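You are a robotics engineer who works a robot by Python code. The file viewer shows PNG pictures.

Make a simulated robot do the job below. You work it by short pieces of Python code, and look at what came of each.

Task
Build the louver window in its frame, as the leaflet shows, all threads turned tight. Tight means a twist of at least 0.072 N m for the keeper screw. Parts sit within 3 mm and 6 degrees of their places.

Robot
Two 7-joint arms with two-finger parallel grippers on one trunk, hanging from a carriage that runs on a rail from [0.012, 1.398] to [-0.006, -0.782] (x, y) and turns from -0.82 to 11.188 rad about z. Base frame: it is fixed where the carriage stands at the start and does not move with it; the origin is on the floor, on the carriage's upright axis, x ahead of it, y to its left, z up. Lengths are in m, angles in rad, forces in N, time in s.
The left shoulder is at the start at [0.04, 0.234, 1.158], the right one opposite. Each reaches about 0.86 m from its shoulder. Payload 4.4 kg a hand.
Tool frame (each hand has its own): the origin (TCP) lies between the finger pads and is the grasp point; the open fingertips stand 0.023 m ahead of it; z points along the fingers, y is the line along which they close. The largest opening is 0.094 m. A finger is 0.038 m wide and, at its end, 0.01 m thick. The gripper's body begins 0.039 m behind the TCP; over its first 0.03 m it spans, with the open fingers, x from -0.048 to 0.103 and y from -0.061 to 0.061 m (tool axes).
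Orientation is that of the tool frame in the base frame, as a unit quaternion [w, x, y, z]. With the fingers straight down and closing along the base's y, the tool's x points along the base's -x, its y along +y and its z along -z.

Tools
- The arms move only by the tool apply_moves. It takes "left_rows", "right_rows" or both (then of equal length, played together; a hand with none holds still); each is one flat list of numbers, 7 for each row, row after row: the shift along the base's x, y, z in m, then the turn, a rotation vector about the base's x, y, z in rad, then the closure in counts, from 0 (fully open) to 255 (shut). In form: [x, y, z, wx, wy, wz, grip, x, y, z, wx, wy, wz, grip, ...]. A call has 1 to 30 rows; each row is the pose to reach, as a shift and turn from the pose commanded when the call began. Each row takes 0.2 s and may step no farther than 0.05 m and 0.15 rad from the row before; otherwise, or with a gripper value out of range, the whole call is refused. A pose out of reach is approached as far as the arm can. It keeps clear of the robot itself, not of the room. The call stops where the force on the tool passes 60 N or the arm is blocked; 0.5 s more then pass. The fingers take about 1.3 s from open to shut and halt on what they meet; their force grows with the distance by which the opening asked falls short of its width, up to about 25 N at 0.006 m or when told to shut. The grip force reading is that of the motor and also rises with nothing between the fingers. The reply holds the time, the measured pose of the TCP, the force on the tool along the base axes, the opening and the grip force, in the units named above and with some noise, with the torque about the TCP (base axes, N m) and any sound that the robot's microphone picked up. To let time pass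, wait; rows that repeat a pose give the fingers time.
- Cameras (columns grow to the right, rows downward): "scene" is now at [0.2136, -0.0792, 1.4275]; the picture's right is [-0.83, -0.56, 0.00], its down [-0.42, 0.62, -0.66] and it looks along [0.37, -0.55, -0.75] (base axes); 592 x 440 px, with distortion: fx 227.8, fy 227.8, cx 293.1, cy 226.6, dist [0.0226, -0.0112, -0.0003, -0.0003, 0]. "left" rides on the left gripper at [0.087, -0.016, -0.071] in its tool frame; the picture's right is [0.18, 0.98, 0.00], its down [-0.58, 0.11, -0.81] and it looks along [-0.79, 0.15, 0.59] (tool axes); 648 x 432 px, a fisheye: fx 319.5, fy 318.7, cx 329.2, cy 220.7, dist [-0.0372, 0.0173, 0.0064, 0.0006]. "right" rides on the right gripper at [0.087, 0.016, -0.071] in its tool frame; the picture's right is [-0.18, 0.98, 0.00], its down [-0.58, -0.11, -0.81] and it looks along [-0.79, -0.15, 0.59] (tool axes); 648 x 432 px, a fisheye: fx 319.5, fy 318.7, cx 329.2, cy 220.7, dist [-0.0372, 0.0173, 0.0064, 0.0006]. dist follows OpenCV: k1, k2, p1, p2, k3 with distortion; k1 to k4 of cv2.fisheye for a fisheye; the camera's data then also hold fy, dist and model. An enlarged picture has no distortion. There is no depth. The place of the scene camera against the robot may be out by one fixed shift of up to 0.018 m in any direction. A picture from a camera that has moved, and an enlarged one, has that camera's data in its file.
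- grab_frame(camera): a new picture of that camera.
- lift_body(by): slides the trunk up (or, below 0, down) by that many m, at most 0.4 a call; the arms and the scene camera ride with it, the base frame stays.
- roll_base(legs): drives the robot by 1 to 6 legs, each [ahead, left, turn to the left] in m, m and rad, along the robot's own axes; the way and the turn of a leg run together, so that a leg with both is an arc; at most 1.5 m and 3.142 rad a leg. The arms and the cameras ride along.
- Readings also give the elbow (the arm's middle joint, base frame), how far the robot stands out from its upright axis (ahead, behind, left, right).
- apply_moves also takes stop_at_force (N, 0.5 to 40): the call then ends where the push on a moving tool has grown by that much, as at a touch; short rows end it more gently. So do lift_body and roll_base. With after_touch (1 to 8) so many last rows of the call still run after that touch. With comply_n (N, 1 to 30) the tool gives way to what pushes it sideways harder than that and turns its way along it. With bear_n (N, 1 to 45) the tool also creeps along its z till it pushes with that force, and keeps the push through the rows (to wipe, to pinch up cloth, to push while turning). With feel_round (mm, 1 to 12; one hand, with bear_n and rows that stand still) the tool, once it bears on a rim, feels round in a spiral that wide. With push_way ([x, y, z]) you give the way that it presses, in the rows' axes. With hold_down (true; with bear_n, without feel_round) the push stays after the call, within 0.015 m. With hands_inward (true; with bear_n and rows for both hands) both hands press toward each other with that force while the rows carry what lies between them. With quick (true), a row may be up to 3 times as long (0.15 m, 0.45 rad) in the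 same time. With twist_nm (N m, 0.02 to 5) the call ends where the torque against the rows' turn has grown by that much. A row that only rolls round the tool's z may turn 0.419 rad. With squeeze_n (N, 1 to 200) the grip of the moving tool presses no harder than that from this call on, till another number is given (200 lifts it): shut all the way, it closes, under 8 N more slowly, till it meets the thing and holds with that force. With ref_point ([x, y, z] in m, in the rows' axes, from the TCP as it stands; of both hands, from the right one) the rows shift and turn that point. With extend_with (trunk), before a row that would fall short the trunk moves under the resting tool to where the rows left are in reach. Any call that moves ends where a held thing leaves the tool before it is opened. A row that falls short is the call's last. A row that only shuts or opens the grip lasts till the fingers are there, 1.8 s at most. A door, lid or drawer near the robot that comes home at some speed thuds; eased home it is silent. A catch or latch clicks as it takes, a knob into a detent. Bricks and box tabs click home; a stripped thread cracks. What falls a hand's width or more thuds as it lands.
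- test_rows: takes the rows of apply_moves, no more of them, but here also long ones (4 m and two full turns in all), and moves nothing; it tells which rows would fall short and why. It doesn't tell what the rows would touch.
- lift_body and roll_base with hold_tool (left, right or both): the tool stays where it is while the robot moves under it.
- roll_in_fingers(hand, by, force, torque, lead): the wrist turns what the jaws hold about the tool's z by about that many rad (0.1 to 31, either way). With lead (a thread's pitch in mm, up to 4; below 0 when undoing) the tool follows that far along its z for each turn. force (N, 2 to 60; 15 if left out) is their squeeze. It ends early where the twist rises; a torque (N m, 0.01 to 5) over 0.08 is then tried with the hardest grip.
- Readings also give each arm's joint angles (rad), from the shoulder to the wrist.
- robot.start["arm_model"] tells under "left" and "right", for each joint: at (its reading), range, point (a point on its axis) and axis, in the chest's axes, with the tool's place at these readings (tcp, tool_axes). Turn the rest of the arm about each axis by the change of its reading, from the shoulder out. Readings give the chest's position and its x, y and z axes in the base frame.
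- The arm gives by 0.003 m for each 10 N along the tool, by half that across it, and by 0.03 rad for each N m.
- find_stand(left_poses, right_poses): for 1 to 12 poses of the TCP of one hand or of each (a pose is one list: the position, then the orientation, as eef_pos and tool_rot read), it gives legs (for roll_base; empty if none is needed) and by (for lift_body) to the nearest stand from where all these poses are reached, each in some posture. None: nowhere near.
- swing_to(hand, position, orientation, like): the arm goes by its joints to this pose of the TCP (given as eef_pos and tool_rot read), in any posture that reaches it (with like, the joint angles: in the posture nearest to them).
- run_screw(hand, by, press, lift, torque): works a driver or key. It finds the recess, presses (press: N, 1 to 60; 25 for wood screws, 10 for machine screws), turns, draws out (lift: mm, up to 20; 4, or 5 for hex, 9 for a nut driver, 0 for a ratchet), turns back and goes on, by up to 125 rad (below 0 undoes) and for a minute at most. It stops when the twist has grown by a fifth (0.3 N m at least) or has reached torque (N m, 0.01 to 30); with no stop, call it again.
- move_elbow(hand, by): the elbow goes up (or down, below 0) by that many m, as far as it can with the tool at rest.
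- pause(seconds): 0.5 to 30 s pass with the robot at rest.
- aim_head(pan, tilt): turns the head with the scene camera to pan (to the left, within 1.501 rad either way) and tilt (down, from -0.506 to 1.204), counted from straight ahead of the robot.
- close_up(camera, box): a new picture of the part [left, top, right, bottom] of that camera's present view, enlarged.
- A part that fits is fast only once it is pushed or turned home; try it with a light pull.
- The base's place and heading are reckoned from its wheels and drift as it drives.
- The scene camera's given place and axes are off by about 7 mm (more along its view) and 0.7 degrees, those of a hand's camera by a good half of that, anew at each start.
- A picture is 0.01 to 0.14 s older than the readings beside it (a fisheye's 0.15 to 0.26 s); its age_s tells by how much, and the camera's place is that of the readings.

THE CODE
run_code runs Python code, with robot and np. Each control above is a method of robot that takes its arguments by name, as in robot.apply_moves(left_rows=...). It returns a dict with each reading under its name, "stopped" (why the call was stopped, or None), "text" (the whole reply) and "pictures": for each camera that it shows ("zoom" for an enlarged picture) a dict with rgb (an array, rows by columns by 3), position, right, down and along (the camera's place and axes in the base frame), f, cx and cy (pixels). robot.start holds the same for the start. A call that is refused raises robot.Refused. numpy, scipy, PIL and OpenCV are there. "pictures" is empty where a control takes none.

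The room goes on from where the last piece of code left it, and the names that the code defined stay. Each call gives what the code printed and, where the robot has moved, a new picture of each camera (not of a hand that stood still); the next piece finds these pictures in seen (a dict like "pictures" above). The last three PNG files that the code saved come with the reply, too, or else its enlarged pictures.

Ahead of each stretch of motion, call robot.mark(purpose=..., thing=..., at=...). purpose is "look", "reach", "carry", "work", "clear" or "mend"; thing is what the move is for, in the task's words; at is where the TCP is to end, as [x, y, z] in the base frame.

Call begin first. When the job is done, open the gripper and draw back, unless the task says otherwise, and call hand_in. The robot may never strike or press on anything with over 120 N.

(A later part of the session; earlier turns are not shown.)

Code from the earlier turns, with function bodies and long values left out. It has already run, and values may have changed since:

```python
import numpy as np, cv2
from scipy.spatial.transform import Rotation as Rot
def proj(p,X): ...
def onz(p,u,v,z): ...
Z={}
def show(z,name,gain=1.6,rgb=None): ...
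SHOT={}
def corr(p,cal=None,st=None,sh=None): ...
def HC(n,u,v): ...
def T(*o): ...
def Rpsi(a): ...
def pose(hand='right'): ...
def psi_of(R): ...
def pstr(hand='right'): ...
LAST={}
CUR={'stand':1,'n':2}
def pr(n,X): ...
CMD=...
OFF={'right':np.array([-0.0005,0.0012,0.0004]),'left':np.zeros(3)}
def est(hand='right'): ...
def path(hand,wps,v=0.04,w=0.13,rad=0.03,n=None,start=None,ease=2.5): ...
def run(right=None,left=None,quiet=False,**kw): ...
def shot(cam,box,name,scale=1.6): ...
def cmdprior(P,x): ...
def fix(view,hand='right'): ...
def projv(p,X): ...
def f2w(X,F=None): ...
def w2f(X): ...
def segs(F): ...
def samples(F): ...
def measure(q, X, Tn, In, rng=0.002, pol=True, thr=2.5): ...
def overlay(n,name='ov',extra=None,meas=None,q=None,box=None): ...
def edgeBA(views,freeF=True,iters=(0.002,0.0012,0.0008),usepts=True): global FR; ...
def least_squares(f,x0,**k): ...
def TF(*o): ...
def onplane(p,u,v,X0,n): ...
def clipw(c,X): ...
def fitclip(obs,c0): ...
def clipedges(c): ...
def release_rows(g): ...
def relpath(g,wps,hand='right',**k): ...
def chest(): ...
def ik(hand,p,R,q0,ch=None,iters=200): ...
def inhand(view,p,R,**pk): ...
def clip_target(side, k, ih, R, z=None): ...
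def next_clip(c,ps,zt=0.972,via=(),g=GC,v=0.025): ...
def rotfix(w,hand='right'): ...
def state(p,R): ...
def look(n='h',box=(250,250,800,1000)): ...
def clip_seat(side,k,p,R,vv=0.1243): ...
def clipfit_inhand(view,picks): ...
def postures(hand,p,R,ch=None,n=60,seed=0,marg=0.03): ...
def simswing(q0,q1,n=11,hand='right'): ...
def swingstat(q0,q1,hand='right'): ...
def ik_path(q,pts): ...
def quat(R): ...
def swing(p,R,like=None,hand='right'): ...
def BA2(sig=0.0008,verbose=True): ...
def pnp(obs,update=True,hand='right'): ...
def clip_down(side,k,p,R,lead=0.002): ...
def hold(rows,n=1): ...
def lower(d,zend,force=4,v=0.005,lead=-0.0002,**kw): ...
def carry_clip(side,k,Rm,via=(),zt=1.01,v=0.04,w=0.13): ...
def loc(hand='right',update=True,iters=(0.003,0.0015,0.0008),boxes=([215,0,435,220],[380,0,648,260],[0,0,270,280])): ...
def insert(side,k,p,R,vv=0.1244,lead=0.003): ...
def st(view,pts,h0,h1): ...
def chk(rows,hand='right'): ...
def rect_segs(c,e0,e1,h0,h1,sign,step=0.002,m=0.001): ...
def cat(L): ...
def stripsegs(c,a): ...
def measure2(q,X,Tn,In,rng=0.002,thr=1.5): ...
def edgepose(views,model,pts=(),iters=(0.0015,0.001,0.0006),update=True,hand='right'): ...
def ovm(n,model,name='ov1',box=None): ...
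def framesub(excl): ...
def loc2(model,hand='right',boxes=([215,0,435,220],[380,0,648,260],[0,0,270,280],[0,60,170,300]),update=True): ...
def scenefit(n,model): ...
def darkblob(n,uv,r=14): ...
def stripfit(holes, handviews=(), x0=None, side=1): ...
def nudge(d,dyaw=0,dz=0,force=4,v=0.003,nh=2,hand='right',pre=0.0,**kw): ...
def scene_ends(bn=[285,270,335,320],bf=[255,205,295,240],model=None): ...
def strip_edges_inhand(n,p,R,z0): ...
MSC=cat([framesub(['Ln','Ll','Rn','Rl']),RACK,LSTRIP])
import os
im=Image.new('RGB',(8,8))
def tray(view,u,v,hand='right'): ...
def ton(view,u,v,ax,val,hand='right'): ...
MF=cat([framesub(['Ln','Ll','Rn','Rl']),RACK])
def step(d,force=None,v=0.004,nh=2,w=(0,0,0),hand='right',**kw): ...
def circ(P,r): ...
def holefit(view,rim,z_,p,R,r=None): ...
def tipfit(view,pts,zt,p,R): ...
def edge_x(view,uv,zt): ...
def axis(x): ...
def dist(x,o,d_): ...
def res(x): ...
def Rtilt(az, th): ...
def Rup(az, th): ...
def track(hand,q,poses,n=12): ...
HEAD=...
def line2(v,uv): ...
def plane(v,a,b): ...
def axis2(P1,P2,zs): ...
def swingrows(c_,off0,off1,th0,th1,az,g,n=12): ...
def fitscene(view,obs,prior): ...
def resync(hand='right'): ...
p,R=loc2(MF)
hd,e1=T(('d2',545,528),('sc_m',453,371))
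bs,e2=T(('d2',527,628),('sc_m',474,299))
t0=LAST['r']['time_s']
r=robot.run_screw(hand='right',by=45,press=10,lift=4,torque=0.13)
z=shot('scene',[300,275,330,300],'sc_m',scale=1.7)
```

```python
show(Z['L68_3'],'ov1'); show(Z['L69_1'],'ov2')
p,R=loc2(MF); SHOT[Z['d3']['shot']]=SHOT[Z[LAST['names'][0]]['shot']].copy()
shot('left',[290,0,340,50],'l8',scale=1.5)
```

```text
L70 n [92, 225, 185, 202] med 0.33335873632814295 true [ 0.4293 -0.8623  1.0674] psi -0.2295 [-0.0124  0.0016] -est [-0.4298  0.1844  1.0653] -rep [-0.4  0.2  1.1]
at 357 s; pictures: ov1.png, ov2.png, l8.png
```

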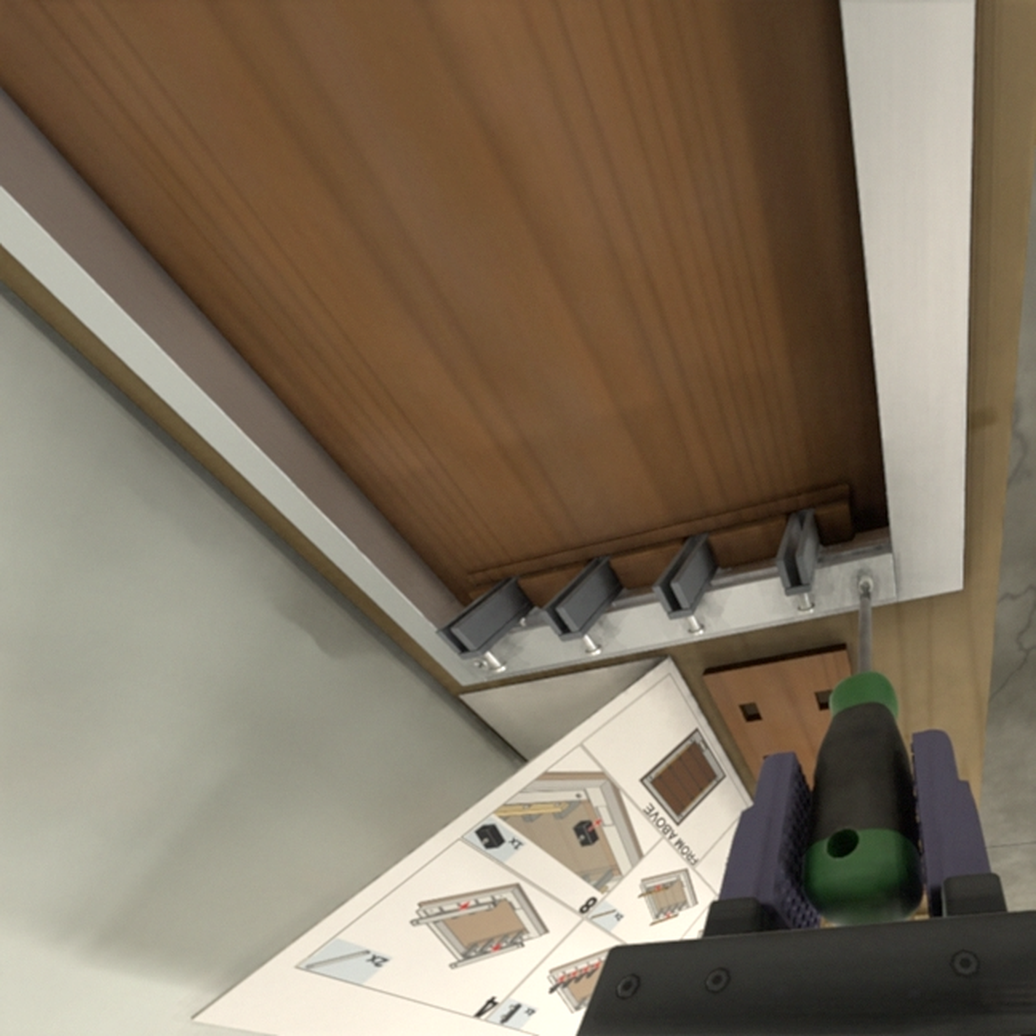

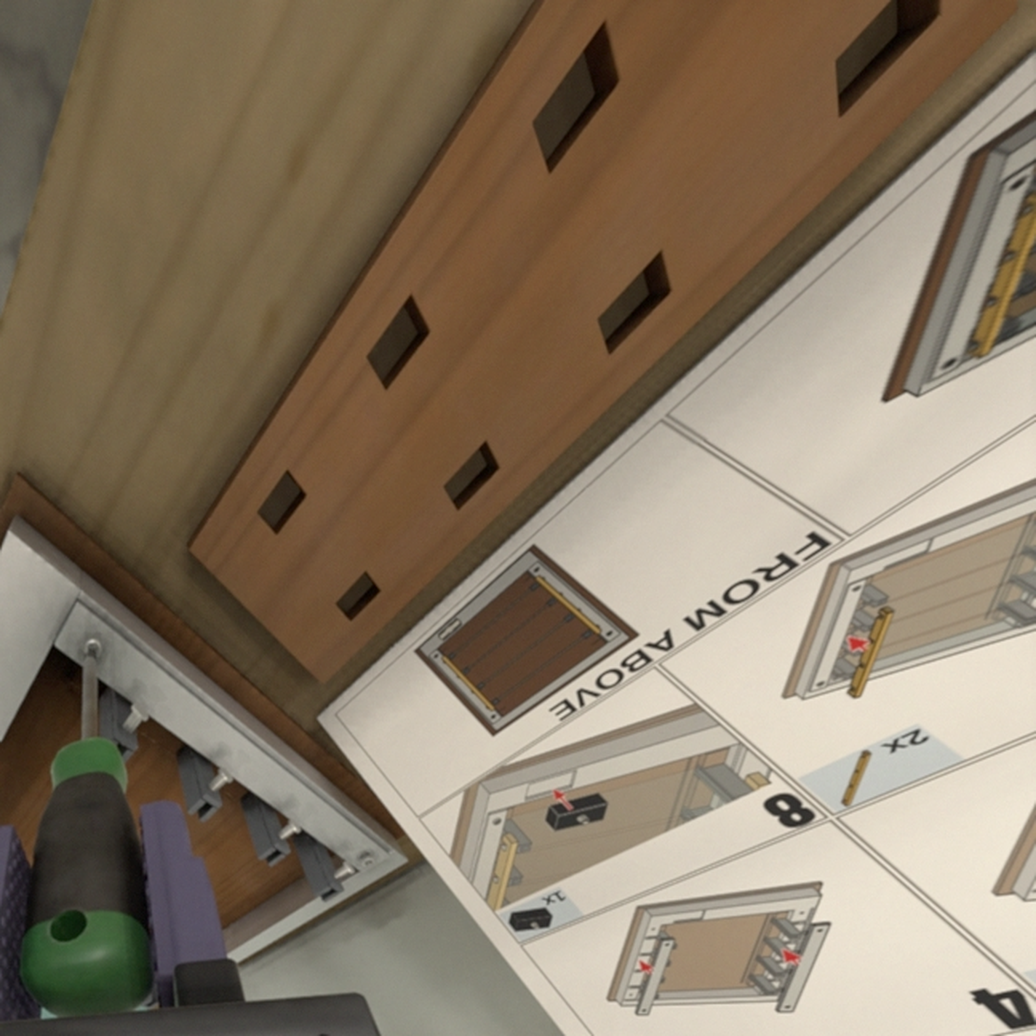

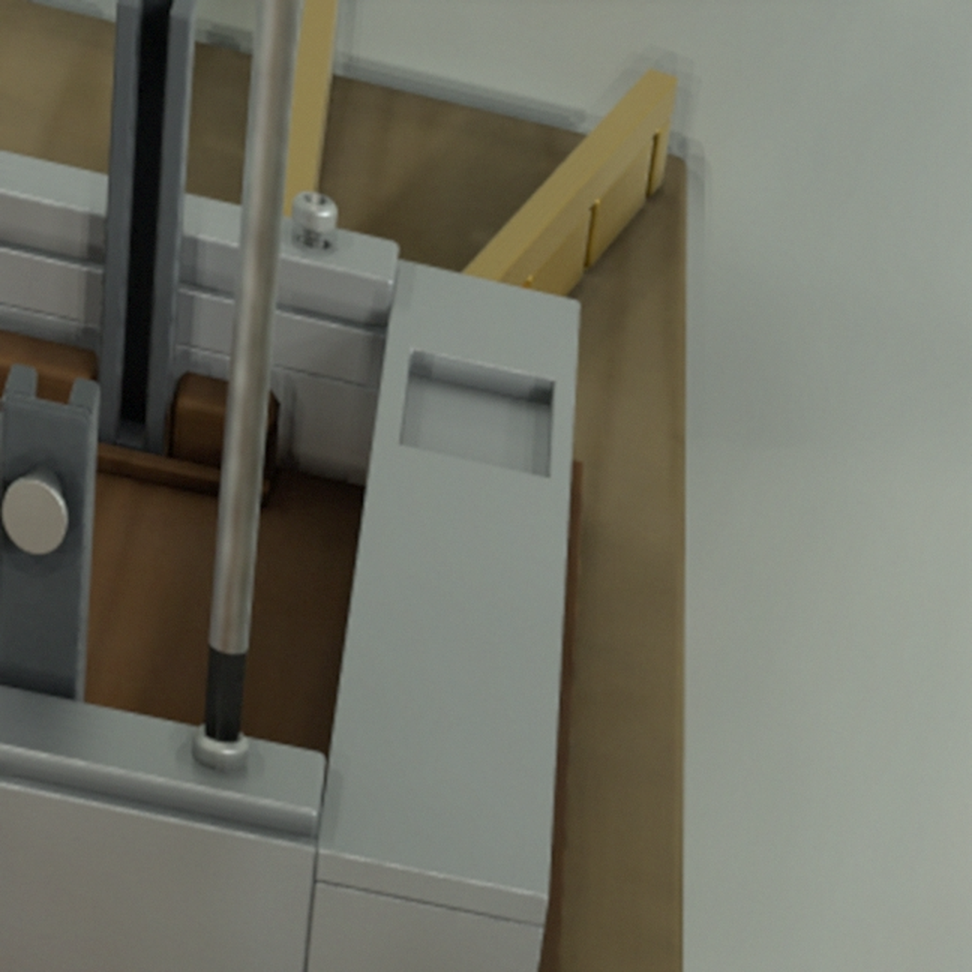

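```python
print('leaf top corner',T(('L68_3',193,1020),('sc_g',361,308)))
print('leaf bottom corner',T(('L68_3',668,657),('L69_1',318,716)))
hs=HEAD['Ln']+[0,0,-0.0034]; print('seated head in tool',R.T@(hs-p)*1000, ton('d3',527,640,2,0.1665)*1000)
im.save('s.png')
```

```text
leaf top corner (array([ 0.7388, -0.8296,  1.1038]), array([0.03, 0.03]))
leaf bottom corner (array([ 0.592 , -0.8264,  0.8401]), array([0.76, 0.76]))
seated head in tool [ -3.9793   0.2592 178.7255] [ -3.526    0.3743 166.5   ]
at 357 s; pictures: s.png
```

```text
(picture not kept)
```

```python
DT=np.array([-0.0037,0.0003,0.181])
def tohover(key,psi,via=(),off=(0,0,0),lean=(0,0),h=0.007,lift=0.02):
    e,Re=est(); R_=Rot.from_rotvec([-lean[1],lean[0],0]).as_matrix()@Rpsi(psi)
    tg=HEAD[key]+[0,0,h]-R_@DT+np.array(off)
    robot.mark(purpose='carry',thing='screwdriver',at=[float(x) for x in tg])
    rows=path('right',[(e+[0,0,lift],Re,255)]+[(v_,Rpsi(a_),255) for v_,a_ in via]+[(tg+[0,0,0.014],R_,255),(tg,R_,255)],v=0.04,w=0.14,rad=0.02)
    chk(rows); run(hold(rows,2))
def tipviews(key,tag):
    shot('right',[305,10,355,60],'d'+tag)
    p,R=loc2(MF); SHOT[Z['d'+tag]['shot']]=SHOT[Z[LAST['names'][0]]['shot']].copy()
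    shot('scene',[230,170,410,330],'sc_b',scale=1.0); scenefit('sc_b',MSC); os.remove('sc_b.png')
    full=robot.grab_frame(camera='scene')['pictures']['scene']; full['cam']='scene'; full['stand']=CUR['stand']; full['shot']=Z['sc_b']['shot']; full['model']='radial'
    u,v=proj(corr(full),HEAD[key]); z=shot('scene',[u-12,v-12,u+12,v+6],'s'+tag,scale=1.7); z['shot']=Z['sc_b']['shot']; show(z,'s'+tag,gain=1.8)
    b=p+R@(DT-[0,0,0.0145])
    print('head px',pr('d'+tag,HEAD[key]),pr('s'+tag,HEAD[key]),'black px',pr('d'+tag,b),pr('s'+tag,b),'tip-head',(p+R@DT-HEAD[key])*1000)
    return p,R
tohover('Rn',np.pi/2,off=(0,0,0.001))
p,R=tipviews('Rn','4')
```

```text
16 every row is in reach
right est [ 0.428  -1.1115  1.081 ] psi 1.5708 | rep-est [ 0.8867 -0.2923 -1.2979] [ 0.3545  1.7862 -3.3826] 
   F [0.9, -0.1, -0.7] T [0.0, 0.01, 0.01] gap 0.0314 25.4 q [1.033, 2.152, -1.117, 2.173, 1.805, -1.405, -1.065]
L71 n [93, 114, 281, 247] med 0.5129565050325725 true [ 0.4283 -1.1131  1.0811] psi 1.5676 [-0.0038  0.0013] -est [ 0.2746 -1.5762  0.1445] -rep [-0.6 -1.3  1.4]
scene n 693 med px 0.09792335690945873 [-1.554  -1.9917  0.5382 -3.4724  2.6598 -0.8074]
head px [522.179 501.85 ] [503.3147 454.1613] black px [526.2615 643.6565] [573.9174 332.3286] tip-head [-0.4069 -1.3385  8.1519]
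at 361 s; pictures: scene, right, d4.png, s4.png
```

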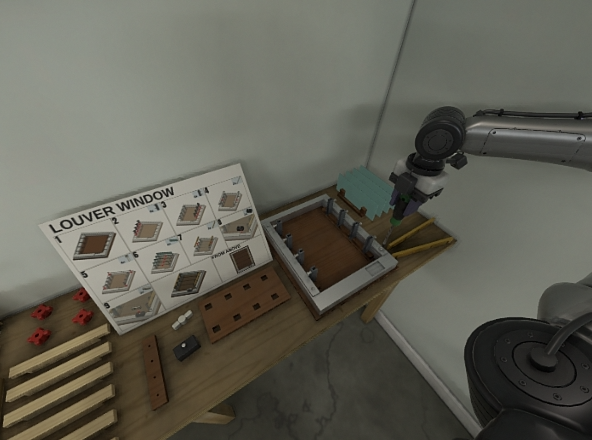

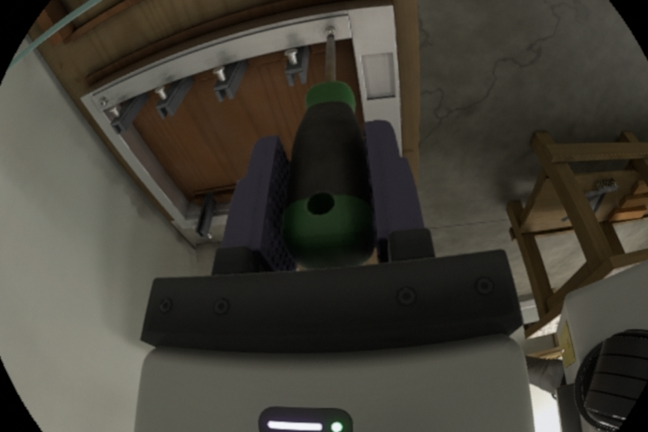

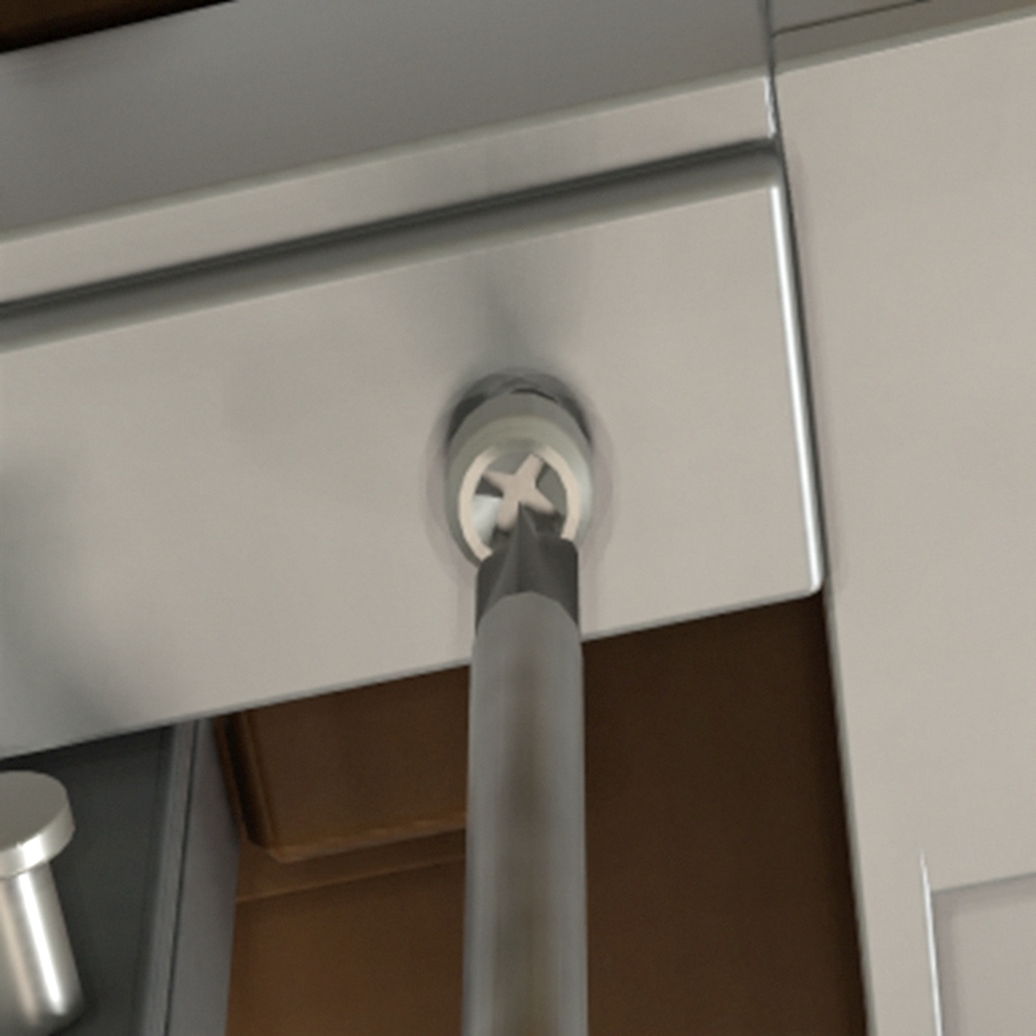

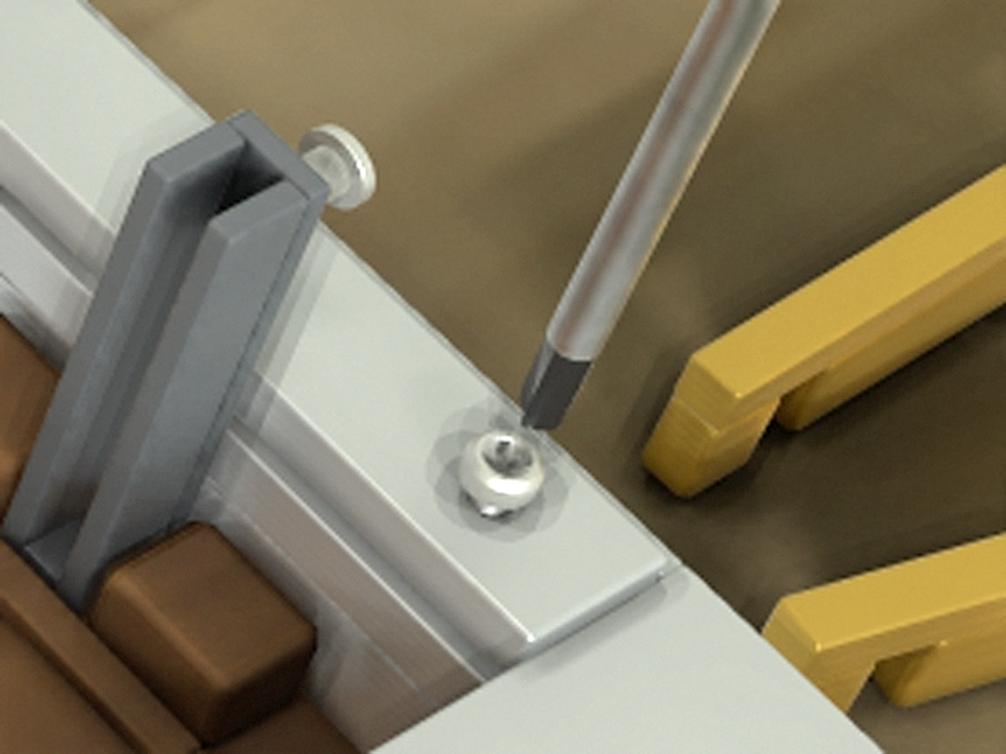

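```python
def tipoff(tag,h_d,h_s,b_d,b_s):
    hd,e1=T(('d'+tag,*h_d),('s'+tag,*h_s)); bs,e2=T(('d'+tag,*b_d),('s'+tag,*b_s)); tip=bs+R[:,2]*0.0145
    print('head',hd,e1,'black',bs,e2,'tool',R.T@(bs-p)*1000,'tip-head',(tip-hd)*1000); return tip-hd
d=tipoff('4',(519,503),(506,456),(528,641),(574,337)); im.save('s.png')
```

```text
head [ 0.4276 -1.1079  0.892 ] [0.27 0.27] black [ 0.4272 -1.1091  0.9141] [0.1 0.1] tool [ -3.7618   0.4755 167.0232] tip-head [-0.5189 -1.224   7.6499]
at 361 s; pictures: s.png
```

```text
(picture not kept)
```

```python
robot.mark(purpose='work',thing='keeper screw',at=[float(p[0]),float(p[1]),1.068])
step([0.0004,0.0009,-0.0025],nh=0)
def screw(by,torque=0.13,press=10):
    t0=LAST['r']['time_s']; q0=LAST['r']['right_joint angles']; ps0=psi_of(pose('right')[1])
    r=robot.run_screw(hand='right',by=by,press=press,lift=4,torque=torque); LAST['r']=r
    print('\n'.join(l for l in r['text'].split('\n') if not l.startswith(('left','chest','trunk','robot x','stands','head pan','right_tool','right_eef','right_grip')))); print('dt',r['time_s']-t0,'from j7',q0[6],'psi',ps0)
    resync(); print(pstr('right')); return r
r=screw(13.3)
shot('right',[305,10,355,60],'d5',scale=1.0)
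```

```text
right est [ 0.4287 -1.1122  1.0786] psi 1.5708 | rep-est [-1.8096 -0.5662 -0.8308] [-1.5433  3.2473 -4.3331] 
   F [-0.1, -0.1, -0.6] T [-0.02, -0.02, 0.02] gap 0.0314 25.0 q [1.031, 2.15, -1.124, 2.175, 1.801, -1.398, -1.065]
time_s: 418.4
right_force: [0.4, -0.5, -1.5]
right_ft_torque: [-0.03, -0.06, 0.02]
right_finger_gap: 0.0314
right_joint angles: [0.923, 2.176, -1.091, 2.203, 1.792, -1.309, -1.3]
right_elbow: [0.1369, -1.2339, 1.3119]
turned: 13.282
dt 57.39999999999998 from j7 -1.065 psi 1.5664657307876
[ 0.4276 -1.1085  1.0698] psi 1.8234 zaxis [ 0.0099 -0.023  -0.9997]
at 418 s; pictures: scene, right, d5.png
```

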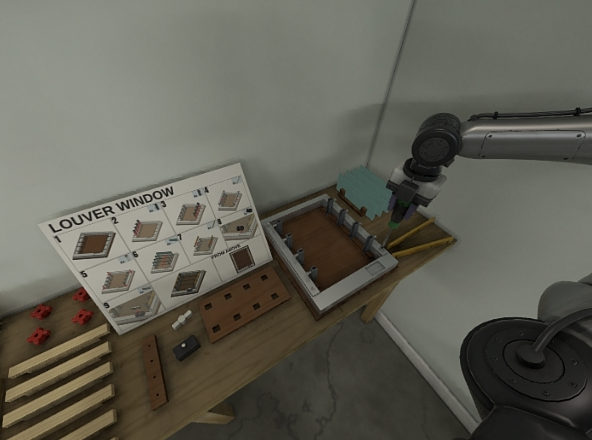

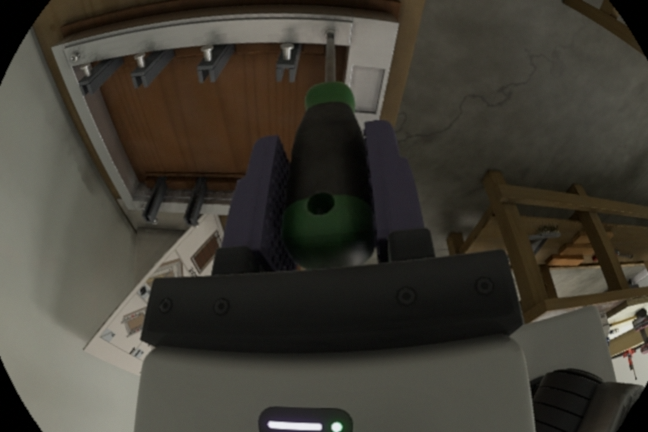

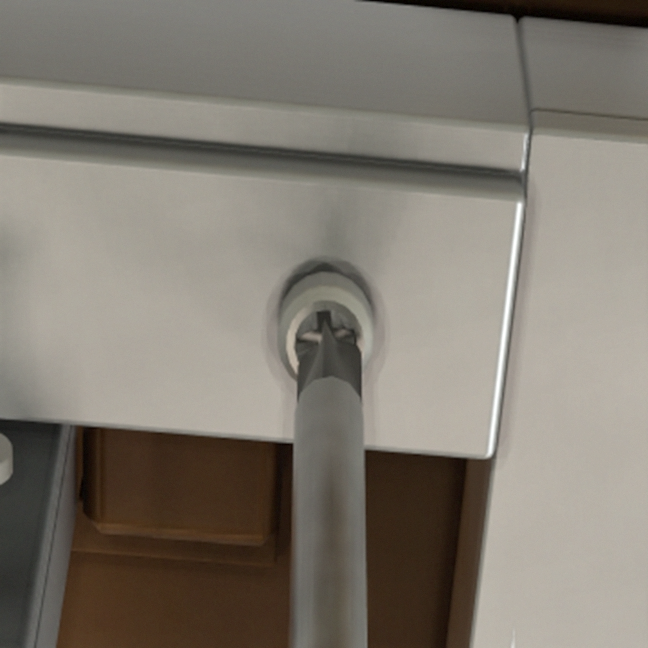

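```python
p,R=loc2(MF); SHOT[Z['d5']['shot']]=SHOT[Z[LAST['names'][0]]['shot']].copy()
DT=np.array([-0.0040,0.0004,0.1812]); A_=DT/np.linalg.norm(DT)
print('axis',R@A_,'tip',(p+R@DT-HEAD['Rn'])*1000)
def stroke(ang,per=0.3,press=9,tw=0.11,lead=2,axis=(0,0,-1)):
    n=int(np.ceil(ang/per)); ax=np.array(axis,float); ax/=np.linalg.norm(ax); R0=pose('right')[1]; t0=LAST['r']['time_s']
    rows=np.array([np.r_[0,0,0,0,0,0,255]]*lead+[np.r_[0,0,0,ax*ang*(i+1)/n,255] for i in range(n)])
    r=robot.apply_moves(right_rows=[float(x) for x in rows.ravel()],bear_n=press,twist_nm=tw); LAST['r']=r
    p_,R_=pose('right'); a=(psi_of(R0)-psi_of(R_)+1)%(2*np.pi)-1
    print('stroke %.2f'%a,'dt %.1f'%(r['time_s']-t0),'p',p_,'axis',(R_@A_)[:2],'F',r['right_force'],'T',r['right_ft_torque'],'gap',r['right_finger_gap'],'j7',r['right_joint angles'][6],r['stopped'],[l for l in r['text'].split('\n') if 'sound' in l or 'heard' in l])
    return r,a
robot.mark(purpose='work',thing='keeper screw',at=[float(p[0]),float(p[1]),1.067])
try: r,a=stroke(np.pi+0.25)
except robot.Refused as ex: print('refused',ex)
shot('right',[305,10,355,60],'d6',scale=1.0)
```

```text
L72 n [66, 97, 284, 272] med 0.3635690365118786 true [ 0.4279 -1.108   1.0714] psi 1.8216 [ 0.0057 -0.0224] -est [0.3712 0.4818 1.5428] -rep [0.4 0.5 1.5]
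axis [-0.002  -0.0016 -1.    ] tip [-0.1125 -0.489  -1.8685]
stroke 3.40 dt 3.3 p [ 0.4271 -1.107   1.0679] axis [ 0.0054 -0.0037] F [-0.7, -0.1, 7.8] T [-0.13, 0.12, 0.0] gap 0.0314 j7 1.915 None []
at 422 s; pictures: scene, right, left, d6.png
```

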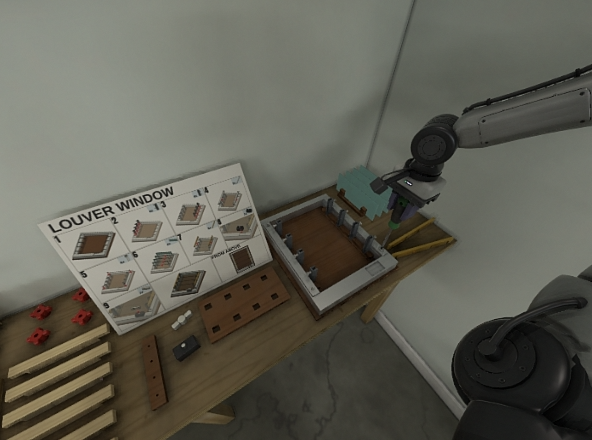

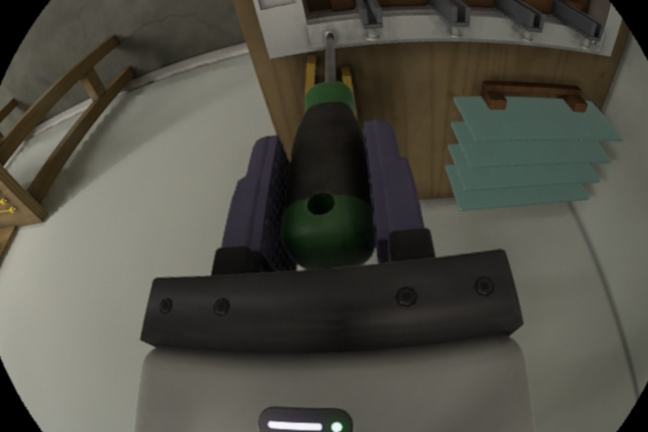

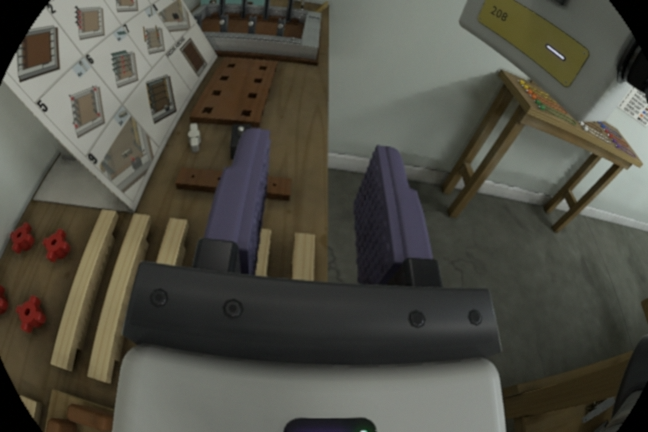

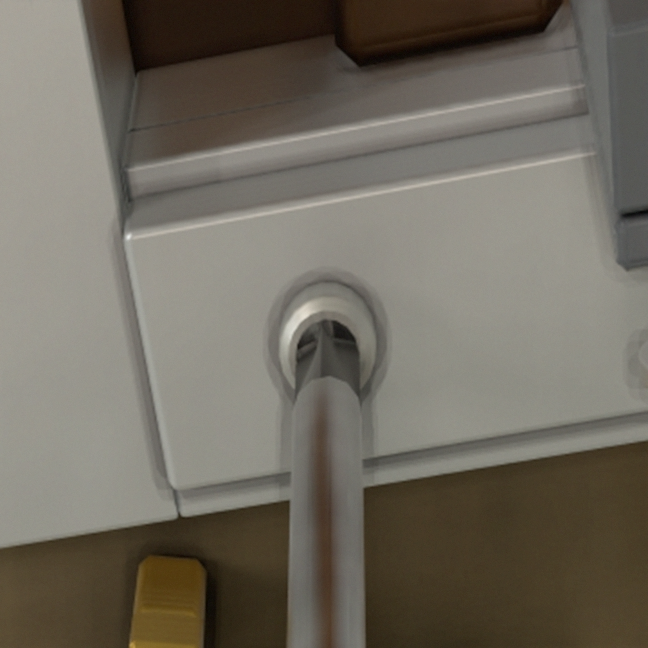

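```python
resync(); p,R=loc2(MF)
for nm,bx in (('g_a',[430,60,640,230]),('g_b',[440,70,530,220]),('g_c',[550,70,640,220])):
    shot('right',bx,nm); SHOT[Z[nm]['shot']]=SHOT[Z[LAST['names'][0]]['shot']].copy(); os.remove(nm+'.png')
def back(ang=np.pi,ref=None,axis=(0,0,-1),up=0.0065,down=0.0035,per=0.36):
    ax=np.array(axis,float); ax/=np.linalg.norm(ax); p_,R_=pose('right'); d=np.zeros(3); w0=np.zeros(3)
    if ref is not None:
        d[:2]=np.clip(0.5*(ref[:2]-p_[:2]),-0.0015,0.0015); w0=np.clip(0.6*np.cross(R_@A_,ax),-0.01,0.01)
    n=int(np.ceil(ang/per)); rows=[np.r_[0,0,up*0.7,0,0,0,255],np.r_[d[:2],up,w0,255]]; Rw=Rot.from_rotvec(w0)
    for i in range(n):
        a=ang*(i+1)/n; rv=(Rot.from_rotvec(-ax*a)*Rw).as_rotvec()
        if rv@ax>0: rv=rv*(np.linalg.norm(rv)-2*np.pi)/np.linalg.norm(rv)
        rows.append(np.r_[d[:2],up,rv,255])
    last=rows[-1].copy(); last[2]=up-down; rows.append(last)
    r=robot.apply_moves(right_rows=[float(x) for x in np.ravel(rows)]); LAST['r']=r; p_,R_=pose('right')
    print('  back p',p_,'psi %.2f'%psi_of(R_),'F',r['right_force'],r['stopped']); return r
ref=pose('right')[0].copy(); tot=16.7
for k in range(2):
    back(ref=ref); r,a=stroke(np.pi,lead=3); tot+=a
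    if r['stopped']: break
print(tot)
shot('right',[305,10,355,60],'d7',scale=1.0); shot('left',[290,0,330,30],'l8',scale=1.2)
```

```text
L73 n [60, 136, 116, 122] med 0.2553906804607767 true [ 0.4285 -1.1074  1.0688] psi -1.5519 [-0.0036  0.0232] -est [ 1.4702 -0.3677  0.9537] -rep [ 1.5 -0.4  1. ]
  back p [ 0.4283 -1.1088  1.0686] psi 1.57 F [1.2, 0.1, 2.6] None
stroke 3.14 dt 3.3 p [ 0.4299 -1.1078  1.0664] axis [-0.0031 -0.0067] F [-0.8, -1.2, 7.4] T [-0.09, 0.13, 0.02] gap 0.0314 j7 1.906 None []
  back p [ 0.4286 -1.107   1.0679] psi 1.57 F [0.0, -0.7, -0.3] None
stroke 3.14 dt 3.3 p [ 0.4272 -1.1065  1.0666] axis [ 0.0084 -0.006 ] F [0.7, -1.1, 9.6] T [-0.29, -0.11, -0.03] gap 0.0314 j7 1.915 None []
22.98450440242377
at 434 s; pictures: scene, left, d7.png, l8.png
```

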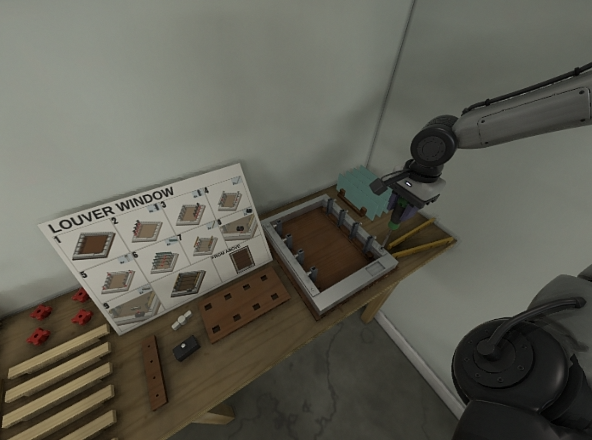

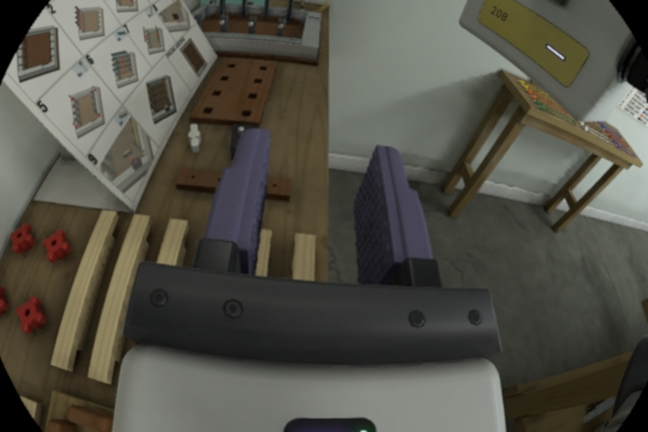

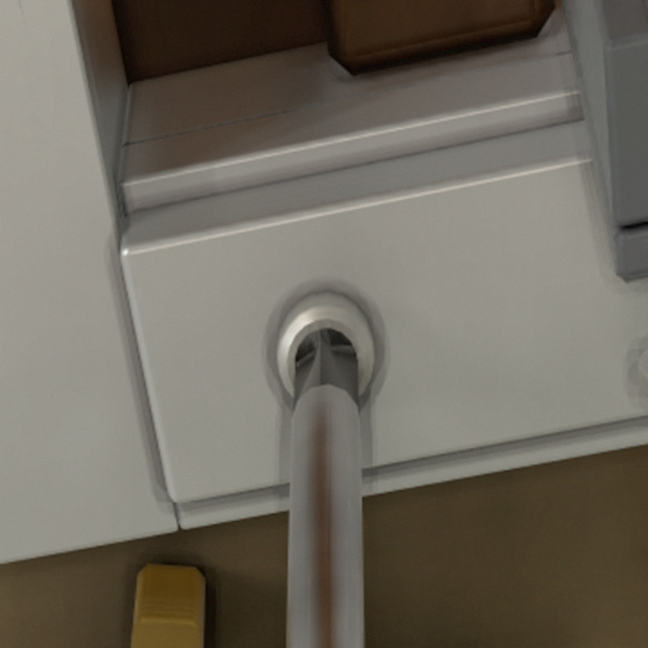

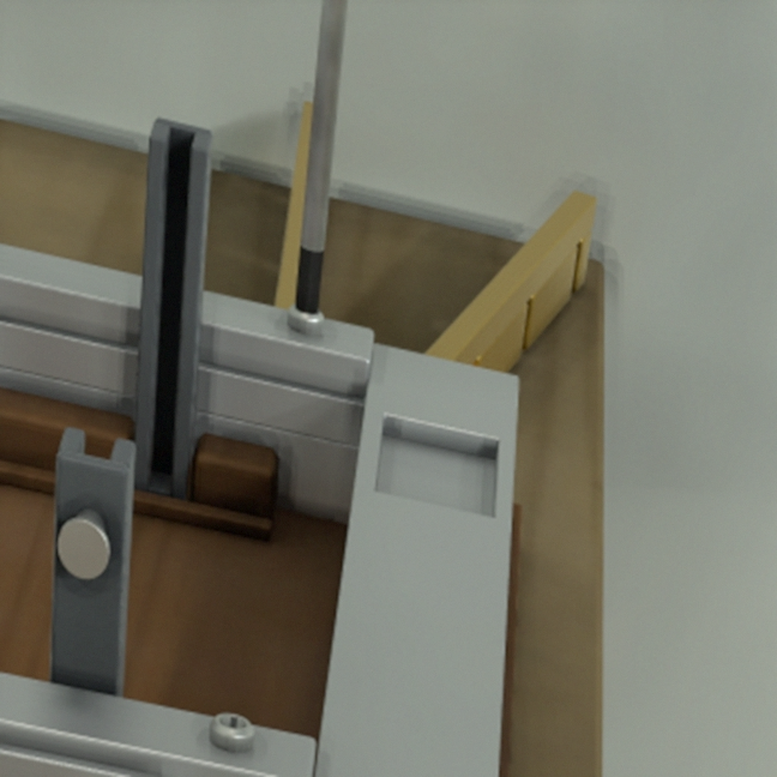

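```python
def updDT(view,uv,zb=0.1662):
    global DT,A_
    b=ton(view,*uv,2,zb); DT=b*(zb+0.0145)/zb; A_=DT/np.linalg.norm(DT); print('DT',DT*1000)
updDT('d7',(325,417))
ref=np.array([0.4278,-1.1078,0])
for k in range(3):
    back(ref=ref,up=0.008,down=0.004); r,a=stroke(np.pi,per=0.12,lead=3); tot+=a
    if r['stopped']: break
print(tot)
shot('right',[305,10,355,60],'d8',scale=1.0); shot('left',[290,0,330,30],'l8',scale=1.2)
```

```text
DT [ -5.1206  -0.2481 180.7   ]
  back p [ 0.4268 -1.108   1.0677] psi 1.57 F [-0.3, 0.2, -0.5] None
stroke 3.14 dt 7.2 p [ 0.4267 -1.1093  1.0669] axis [ 0.0014 -0.0057] F [1.1, -1.2, 8.3] T [-0.19, -0.13, 0.07] gap 0.0314 j7 1.894 None []
  back p [ 0.4274 -1.106   1.0684] psi 1.56 F [-0.7, -0.1, 2.2] None
stroke 0.31 dt 2.2 p [ 0.4265 -1.1056  1.0676] axis [ 0.0069 -0.0135] F [0.0, 0.1, -0.5] T [-0.08, -0.15, -0.04] gap 0.0314 j7 -0.73 stopped in row 7 (right hand): the torque grew by the amount asked; the commanded pose is now the measured one []
26.430878848401886
at 449 s; pictures: scene, right, left, d8.png, l8.png
```

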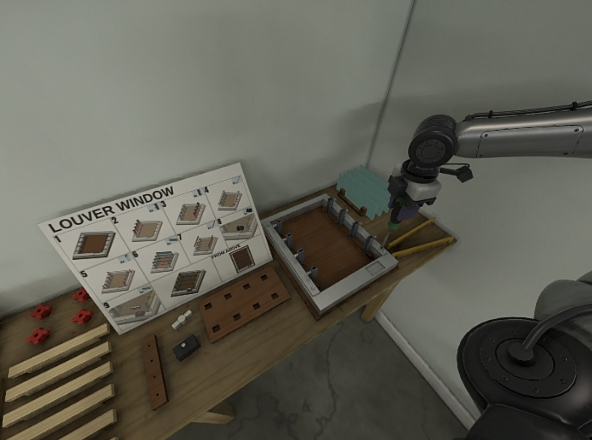

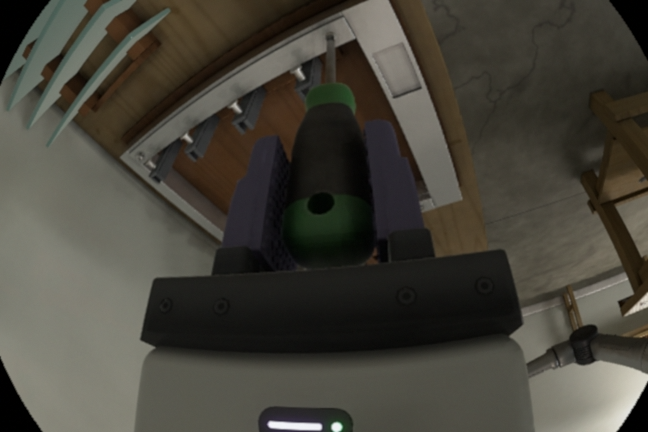

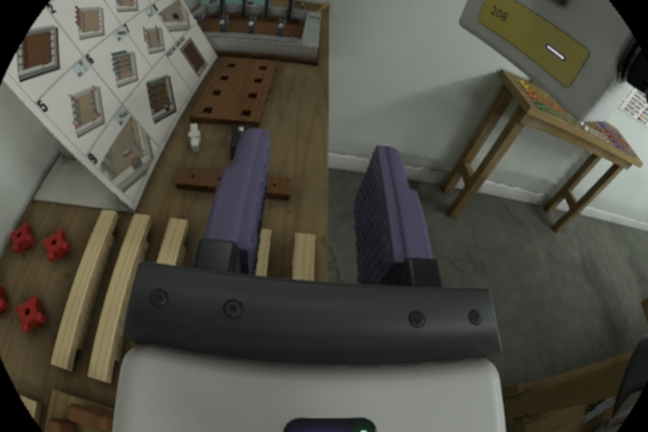

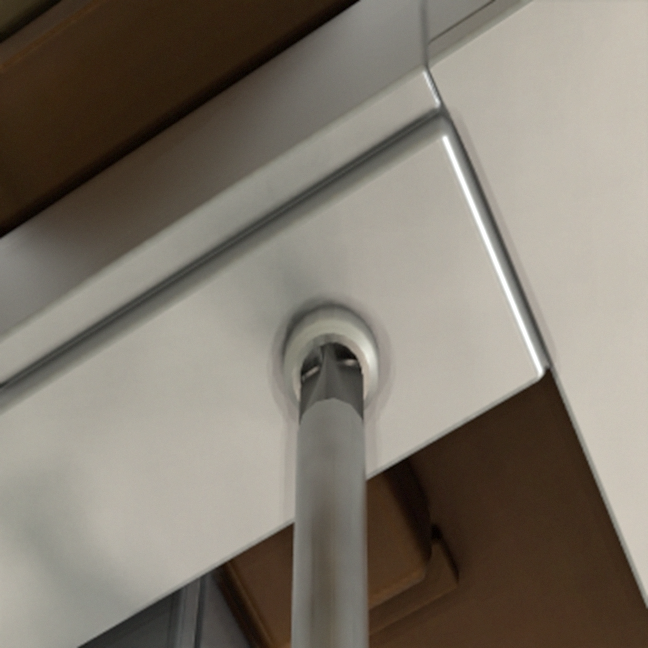

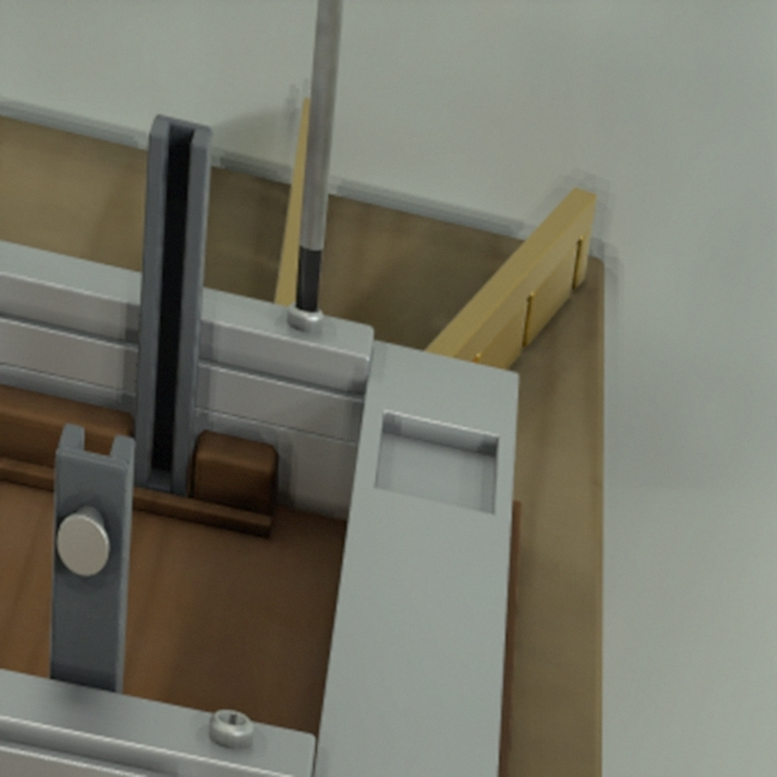

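```python
updDT('d8',(331,430)); resync(); p,R=loc2(MF)
def Rdrv(psi,axis=(0,0,-1)):
    ax=np.array(axis,float); ax/=np.linalg.norm(ax); R_=Rpsi(psi); w=np.cross(R_@A_,ax); return Rot.from_rotvec(w).as_matrix()@R_
def tohover(key,psi,off=(0,0,0),axis=(0,0,-1),h=0.007,lift=0.055,via=()):
    e,Re=est(); R_=Rdrv(psi,axis); tg=HEAD[key]+[0,0,h]-R_@DT+np.array(off)
    robot.mark(purpose='carry',thing='screwdriver',at=[float(x) for x in tg])
    rows=path('right',[(e+[0,0,lift],Re,255)]+list(via)+[(np.r_[tg[:2],e[2]+lift],R_,255),(tg,R_,255)],v=0.04,w=0.14,rad=0.02)
    chk(rows); run(hold(rows,2))
tohover('Rf',np.pi/2,off=(0.004,0,0.002))
p,R=tipviews('Rf','9')
```

```text
DT [ -6.368    0.1161 180.7   ]
L74 n [146, 189, 236, 264] med 0.5965947114144374 true [ 0.4266 -1.1062  1.067 ] psi 1.2531 [-0.0041 -0.0408] -est [ 0.0558 -0.5855 -0.5648] -rep [ 0.1 -0.6 -0.6]
12 every row is in reach
right est [ 0.688  -1.1112  1.0818] psi 1.5708 | rep-est [-0.0989  1.0154 -1.2647] [ 2.1101  7.6748 -2.1346] 
   F [0.1, 0.6, -0.6] T [-0.04, -0.02, 0.0] gap 0.0314 24.6 q [1.0, 1.297, -0.604, 1.237, 1.251, -1.918, -1.326]
L75 n [31, 409, 56, 118] med 0.3625445758067337 true [ 0.6884 -1.113   1.081 ] psi 1.5690 [-0.0085 -0.031 ] -est [ 0.4805 -1.7936 -0.8026] -rep [ 0.6 -2.8  0.5]
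scene n 685 med px 0.1009932586835368 [-1.4929 -2.0061  0.5798 -3.5107  2.5593 -0.8459]
head px [579.9048 541.6646] [503.3836 454.1008] black px [531.7108 698.0162] [513.7746 316.1262] tip-head [ 2.8473 -1.0327  8.2064]
at 452 s; pictures: scene, right, d9.png, s9.png
```

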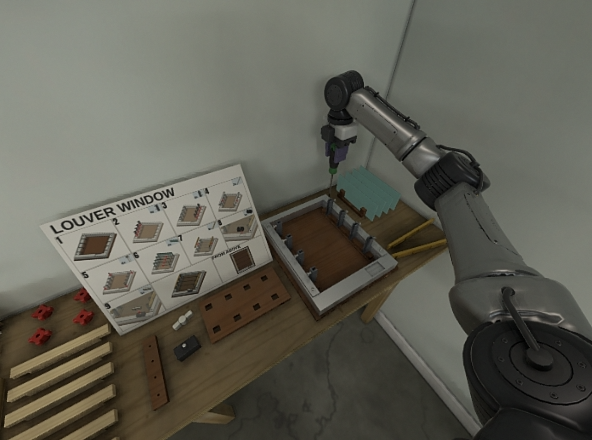

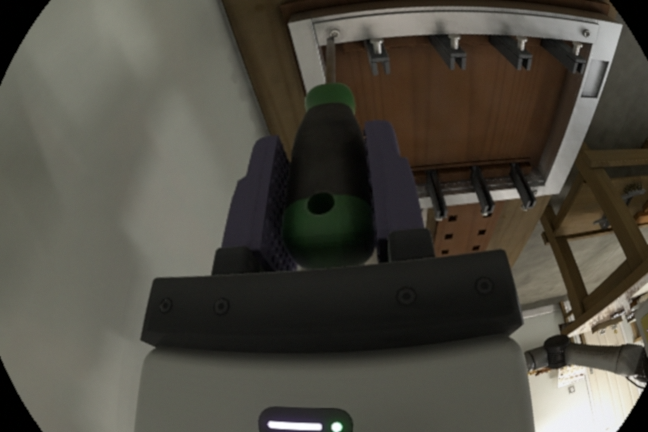

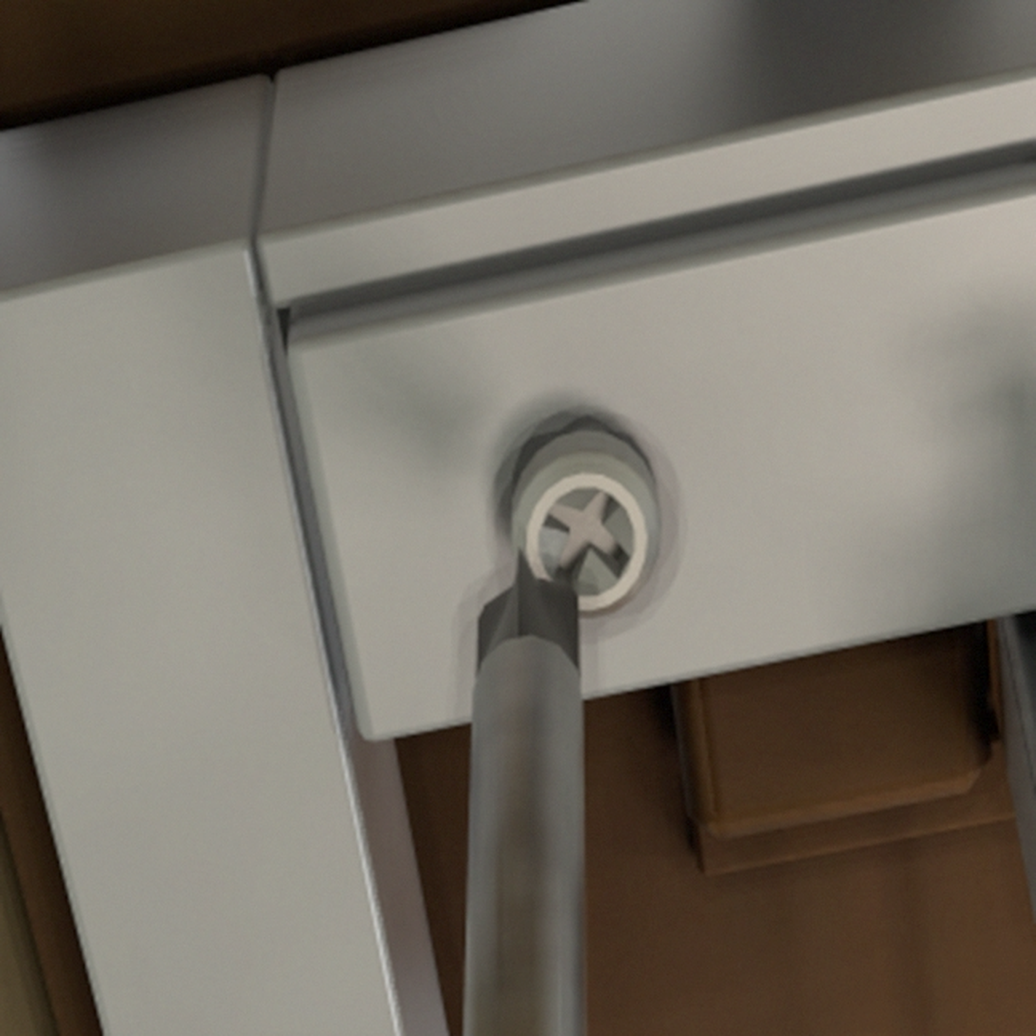

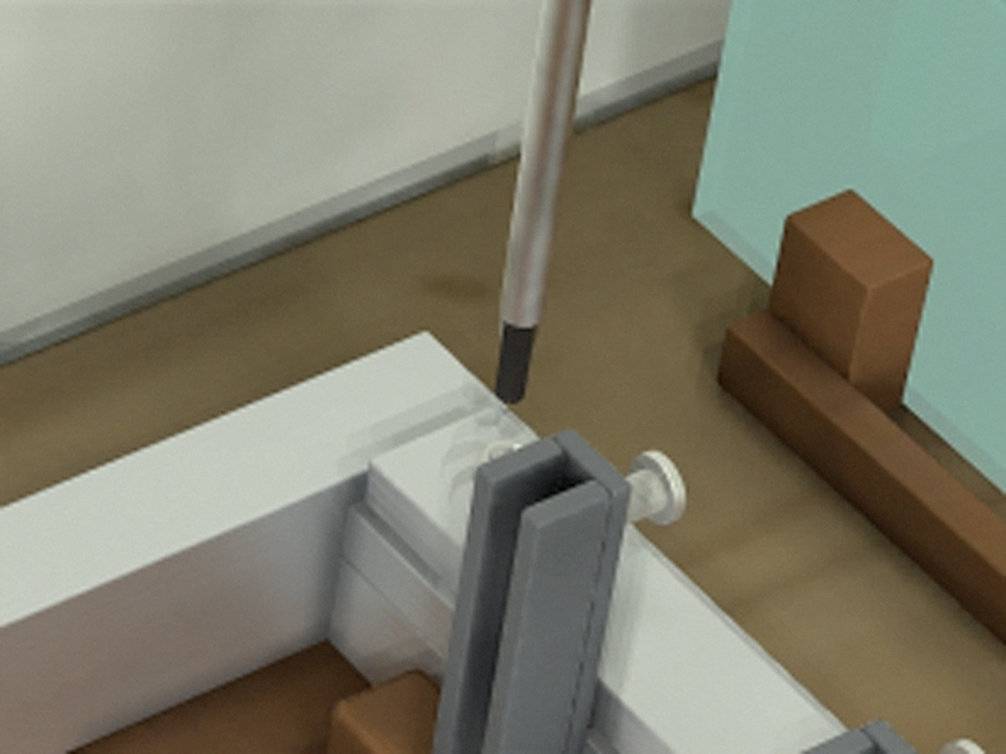

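```python
updDT('d9',(527,684))
bs,e2=T(('d9',527,684),('s9',521,312)); print('black tri',R.T@(bs-p)*1000,e2)
hd=onz(*HC('d9',586,542),0.892); tip=p+R@DT; d=hd-tip; print(hd,d*1000,'axis',R@A_)
w=np.cross(R@A_,[0,0,-1.]); dd=d-np.cross(w,R@DT)
robot.mark(purpose='work',thing='keeper screw',at=[float(hd[0]),float(hd[1]),1.067])
step([dd[0],dd[1],d[2]+0.0012],w=w)
shot('right',[305,10,355,60],'d10')
```

```text
DT [ -6.0989  -0.0144 180.7   ]
black tri [ -5.3612   0.1407 165.8292] [0.16 0.16]
[ 0.6836 -1.1112  0.892 ] [-3.333   1.3886 -8.2137] axis [-0.0083  0.0027 -1.    ]
right est [ 0.6836 -1.1112  1.074 ] psi 1.5705 | rep-est [-0.3584  1.8384 -0.252 ] [ 0.9321  7.993  -2.0678] 
   F [0.7, 0.5, -1.4] T [0.0, -0.01, -0.02] gap 0.0314 24.3 q [0.956, 1.319, -0.599, 1.279, 1.278, -1.888, -1.299]
at 453 s; pictures: scene, right, d10.png
```

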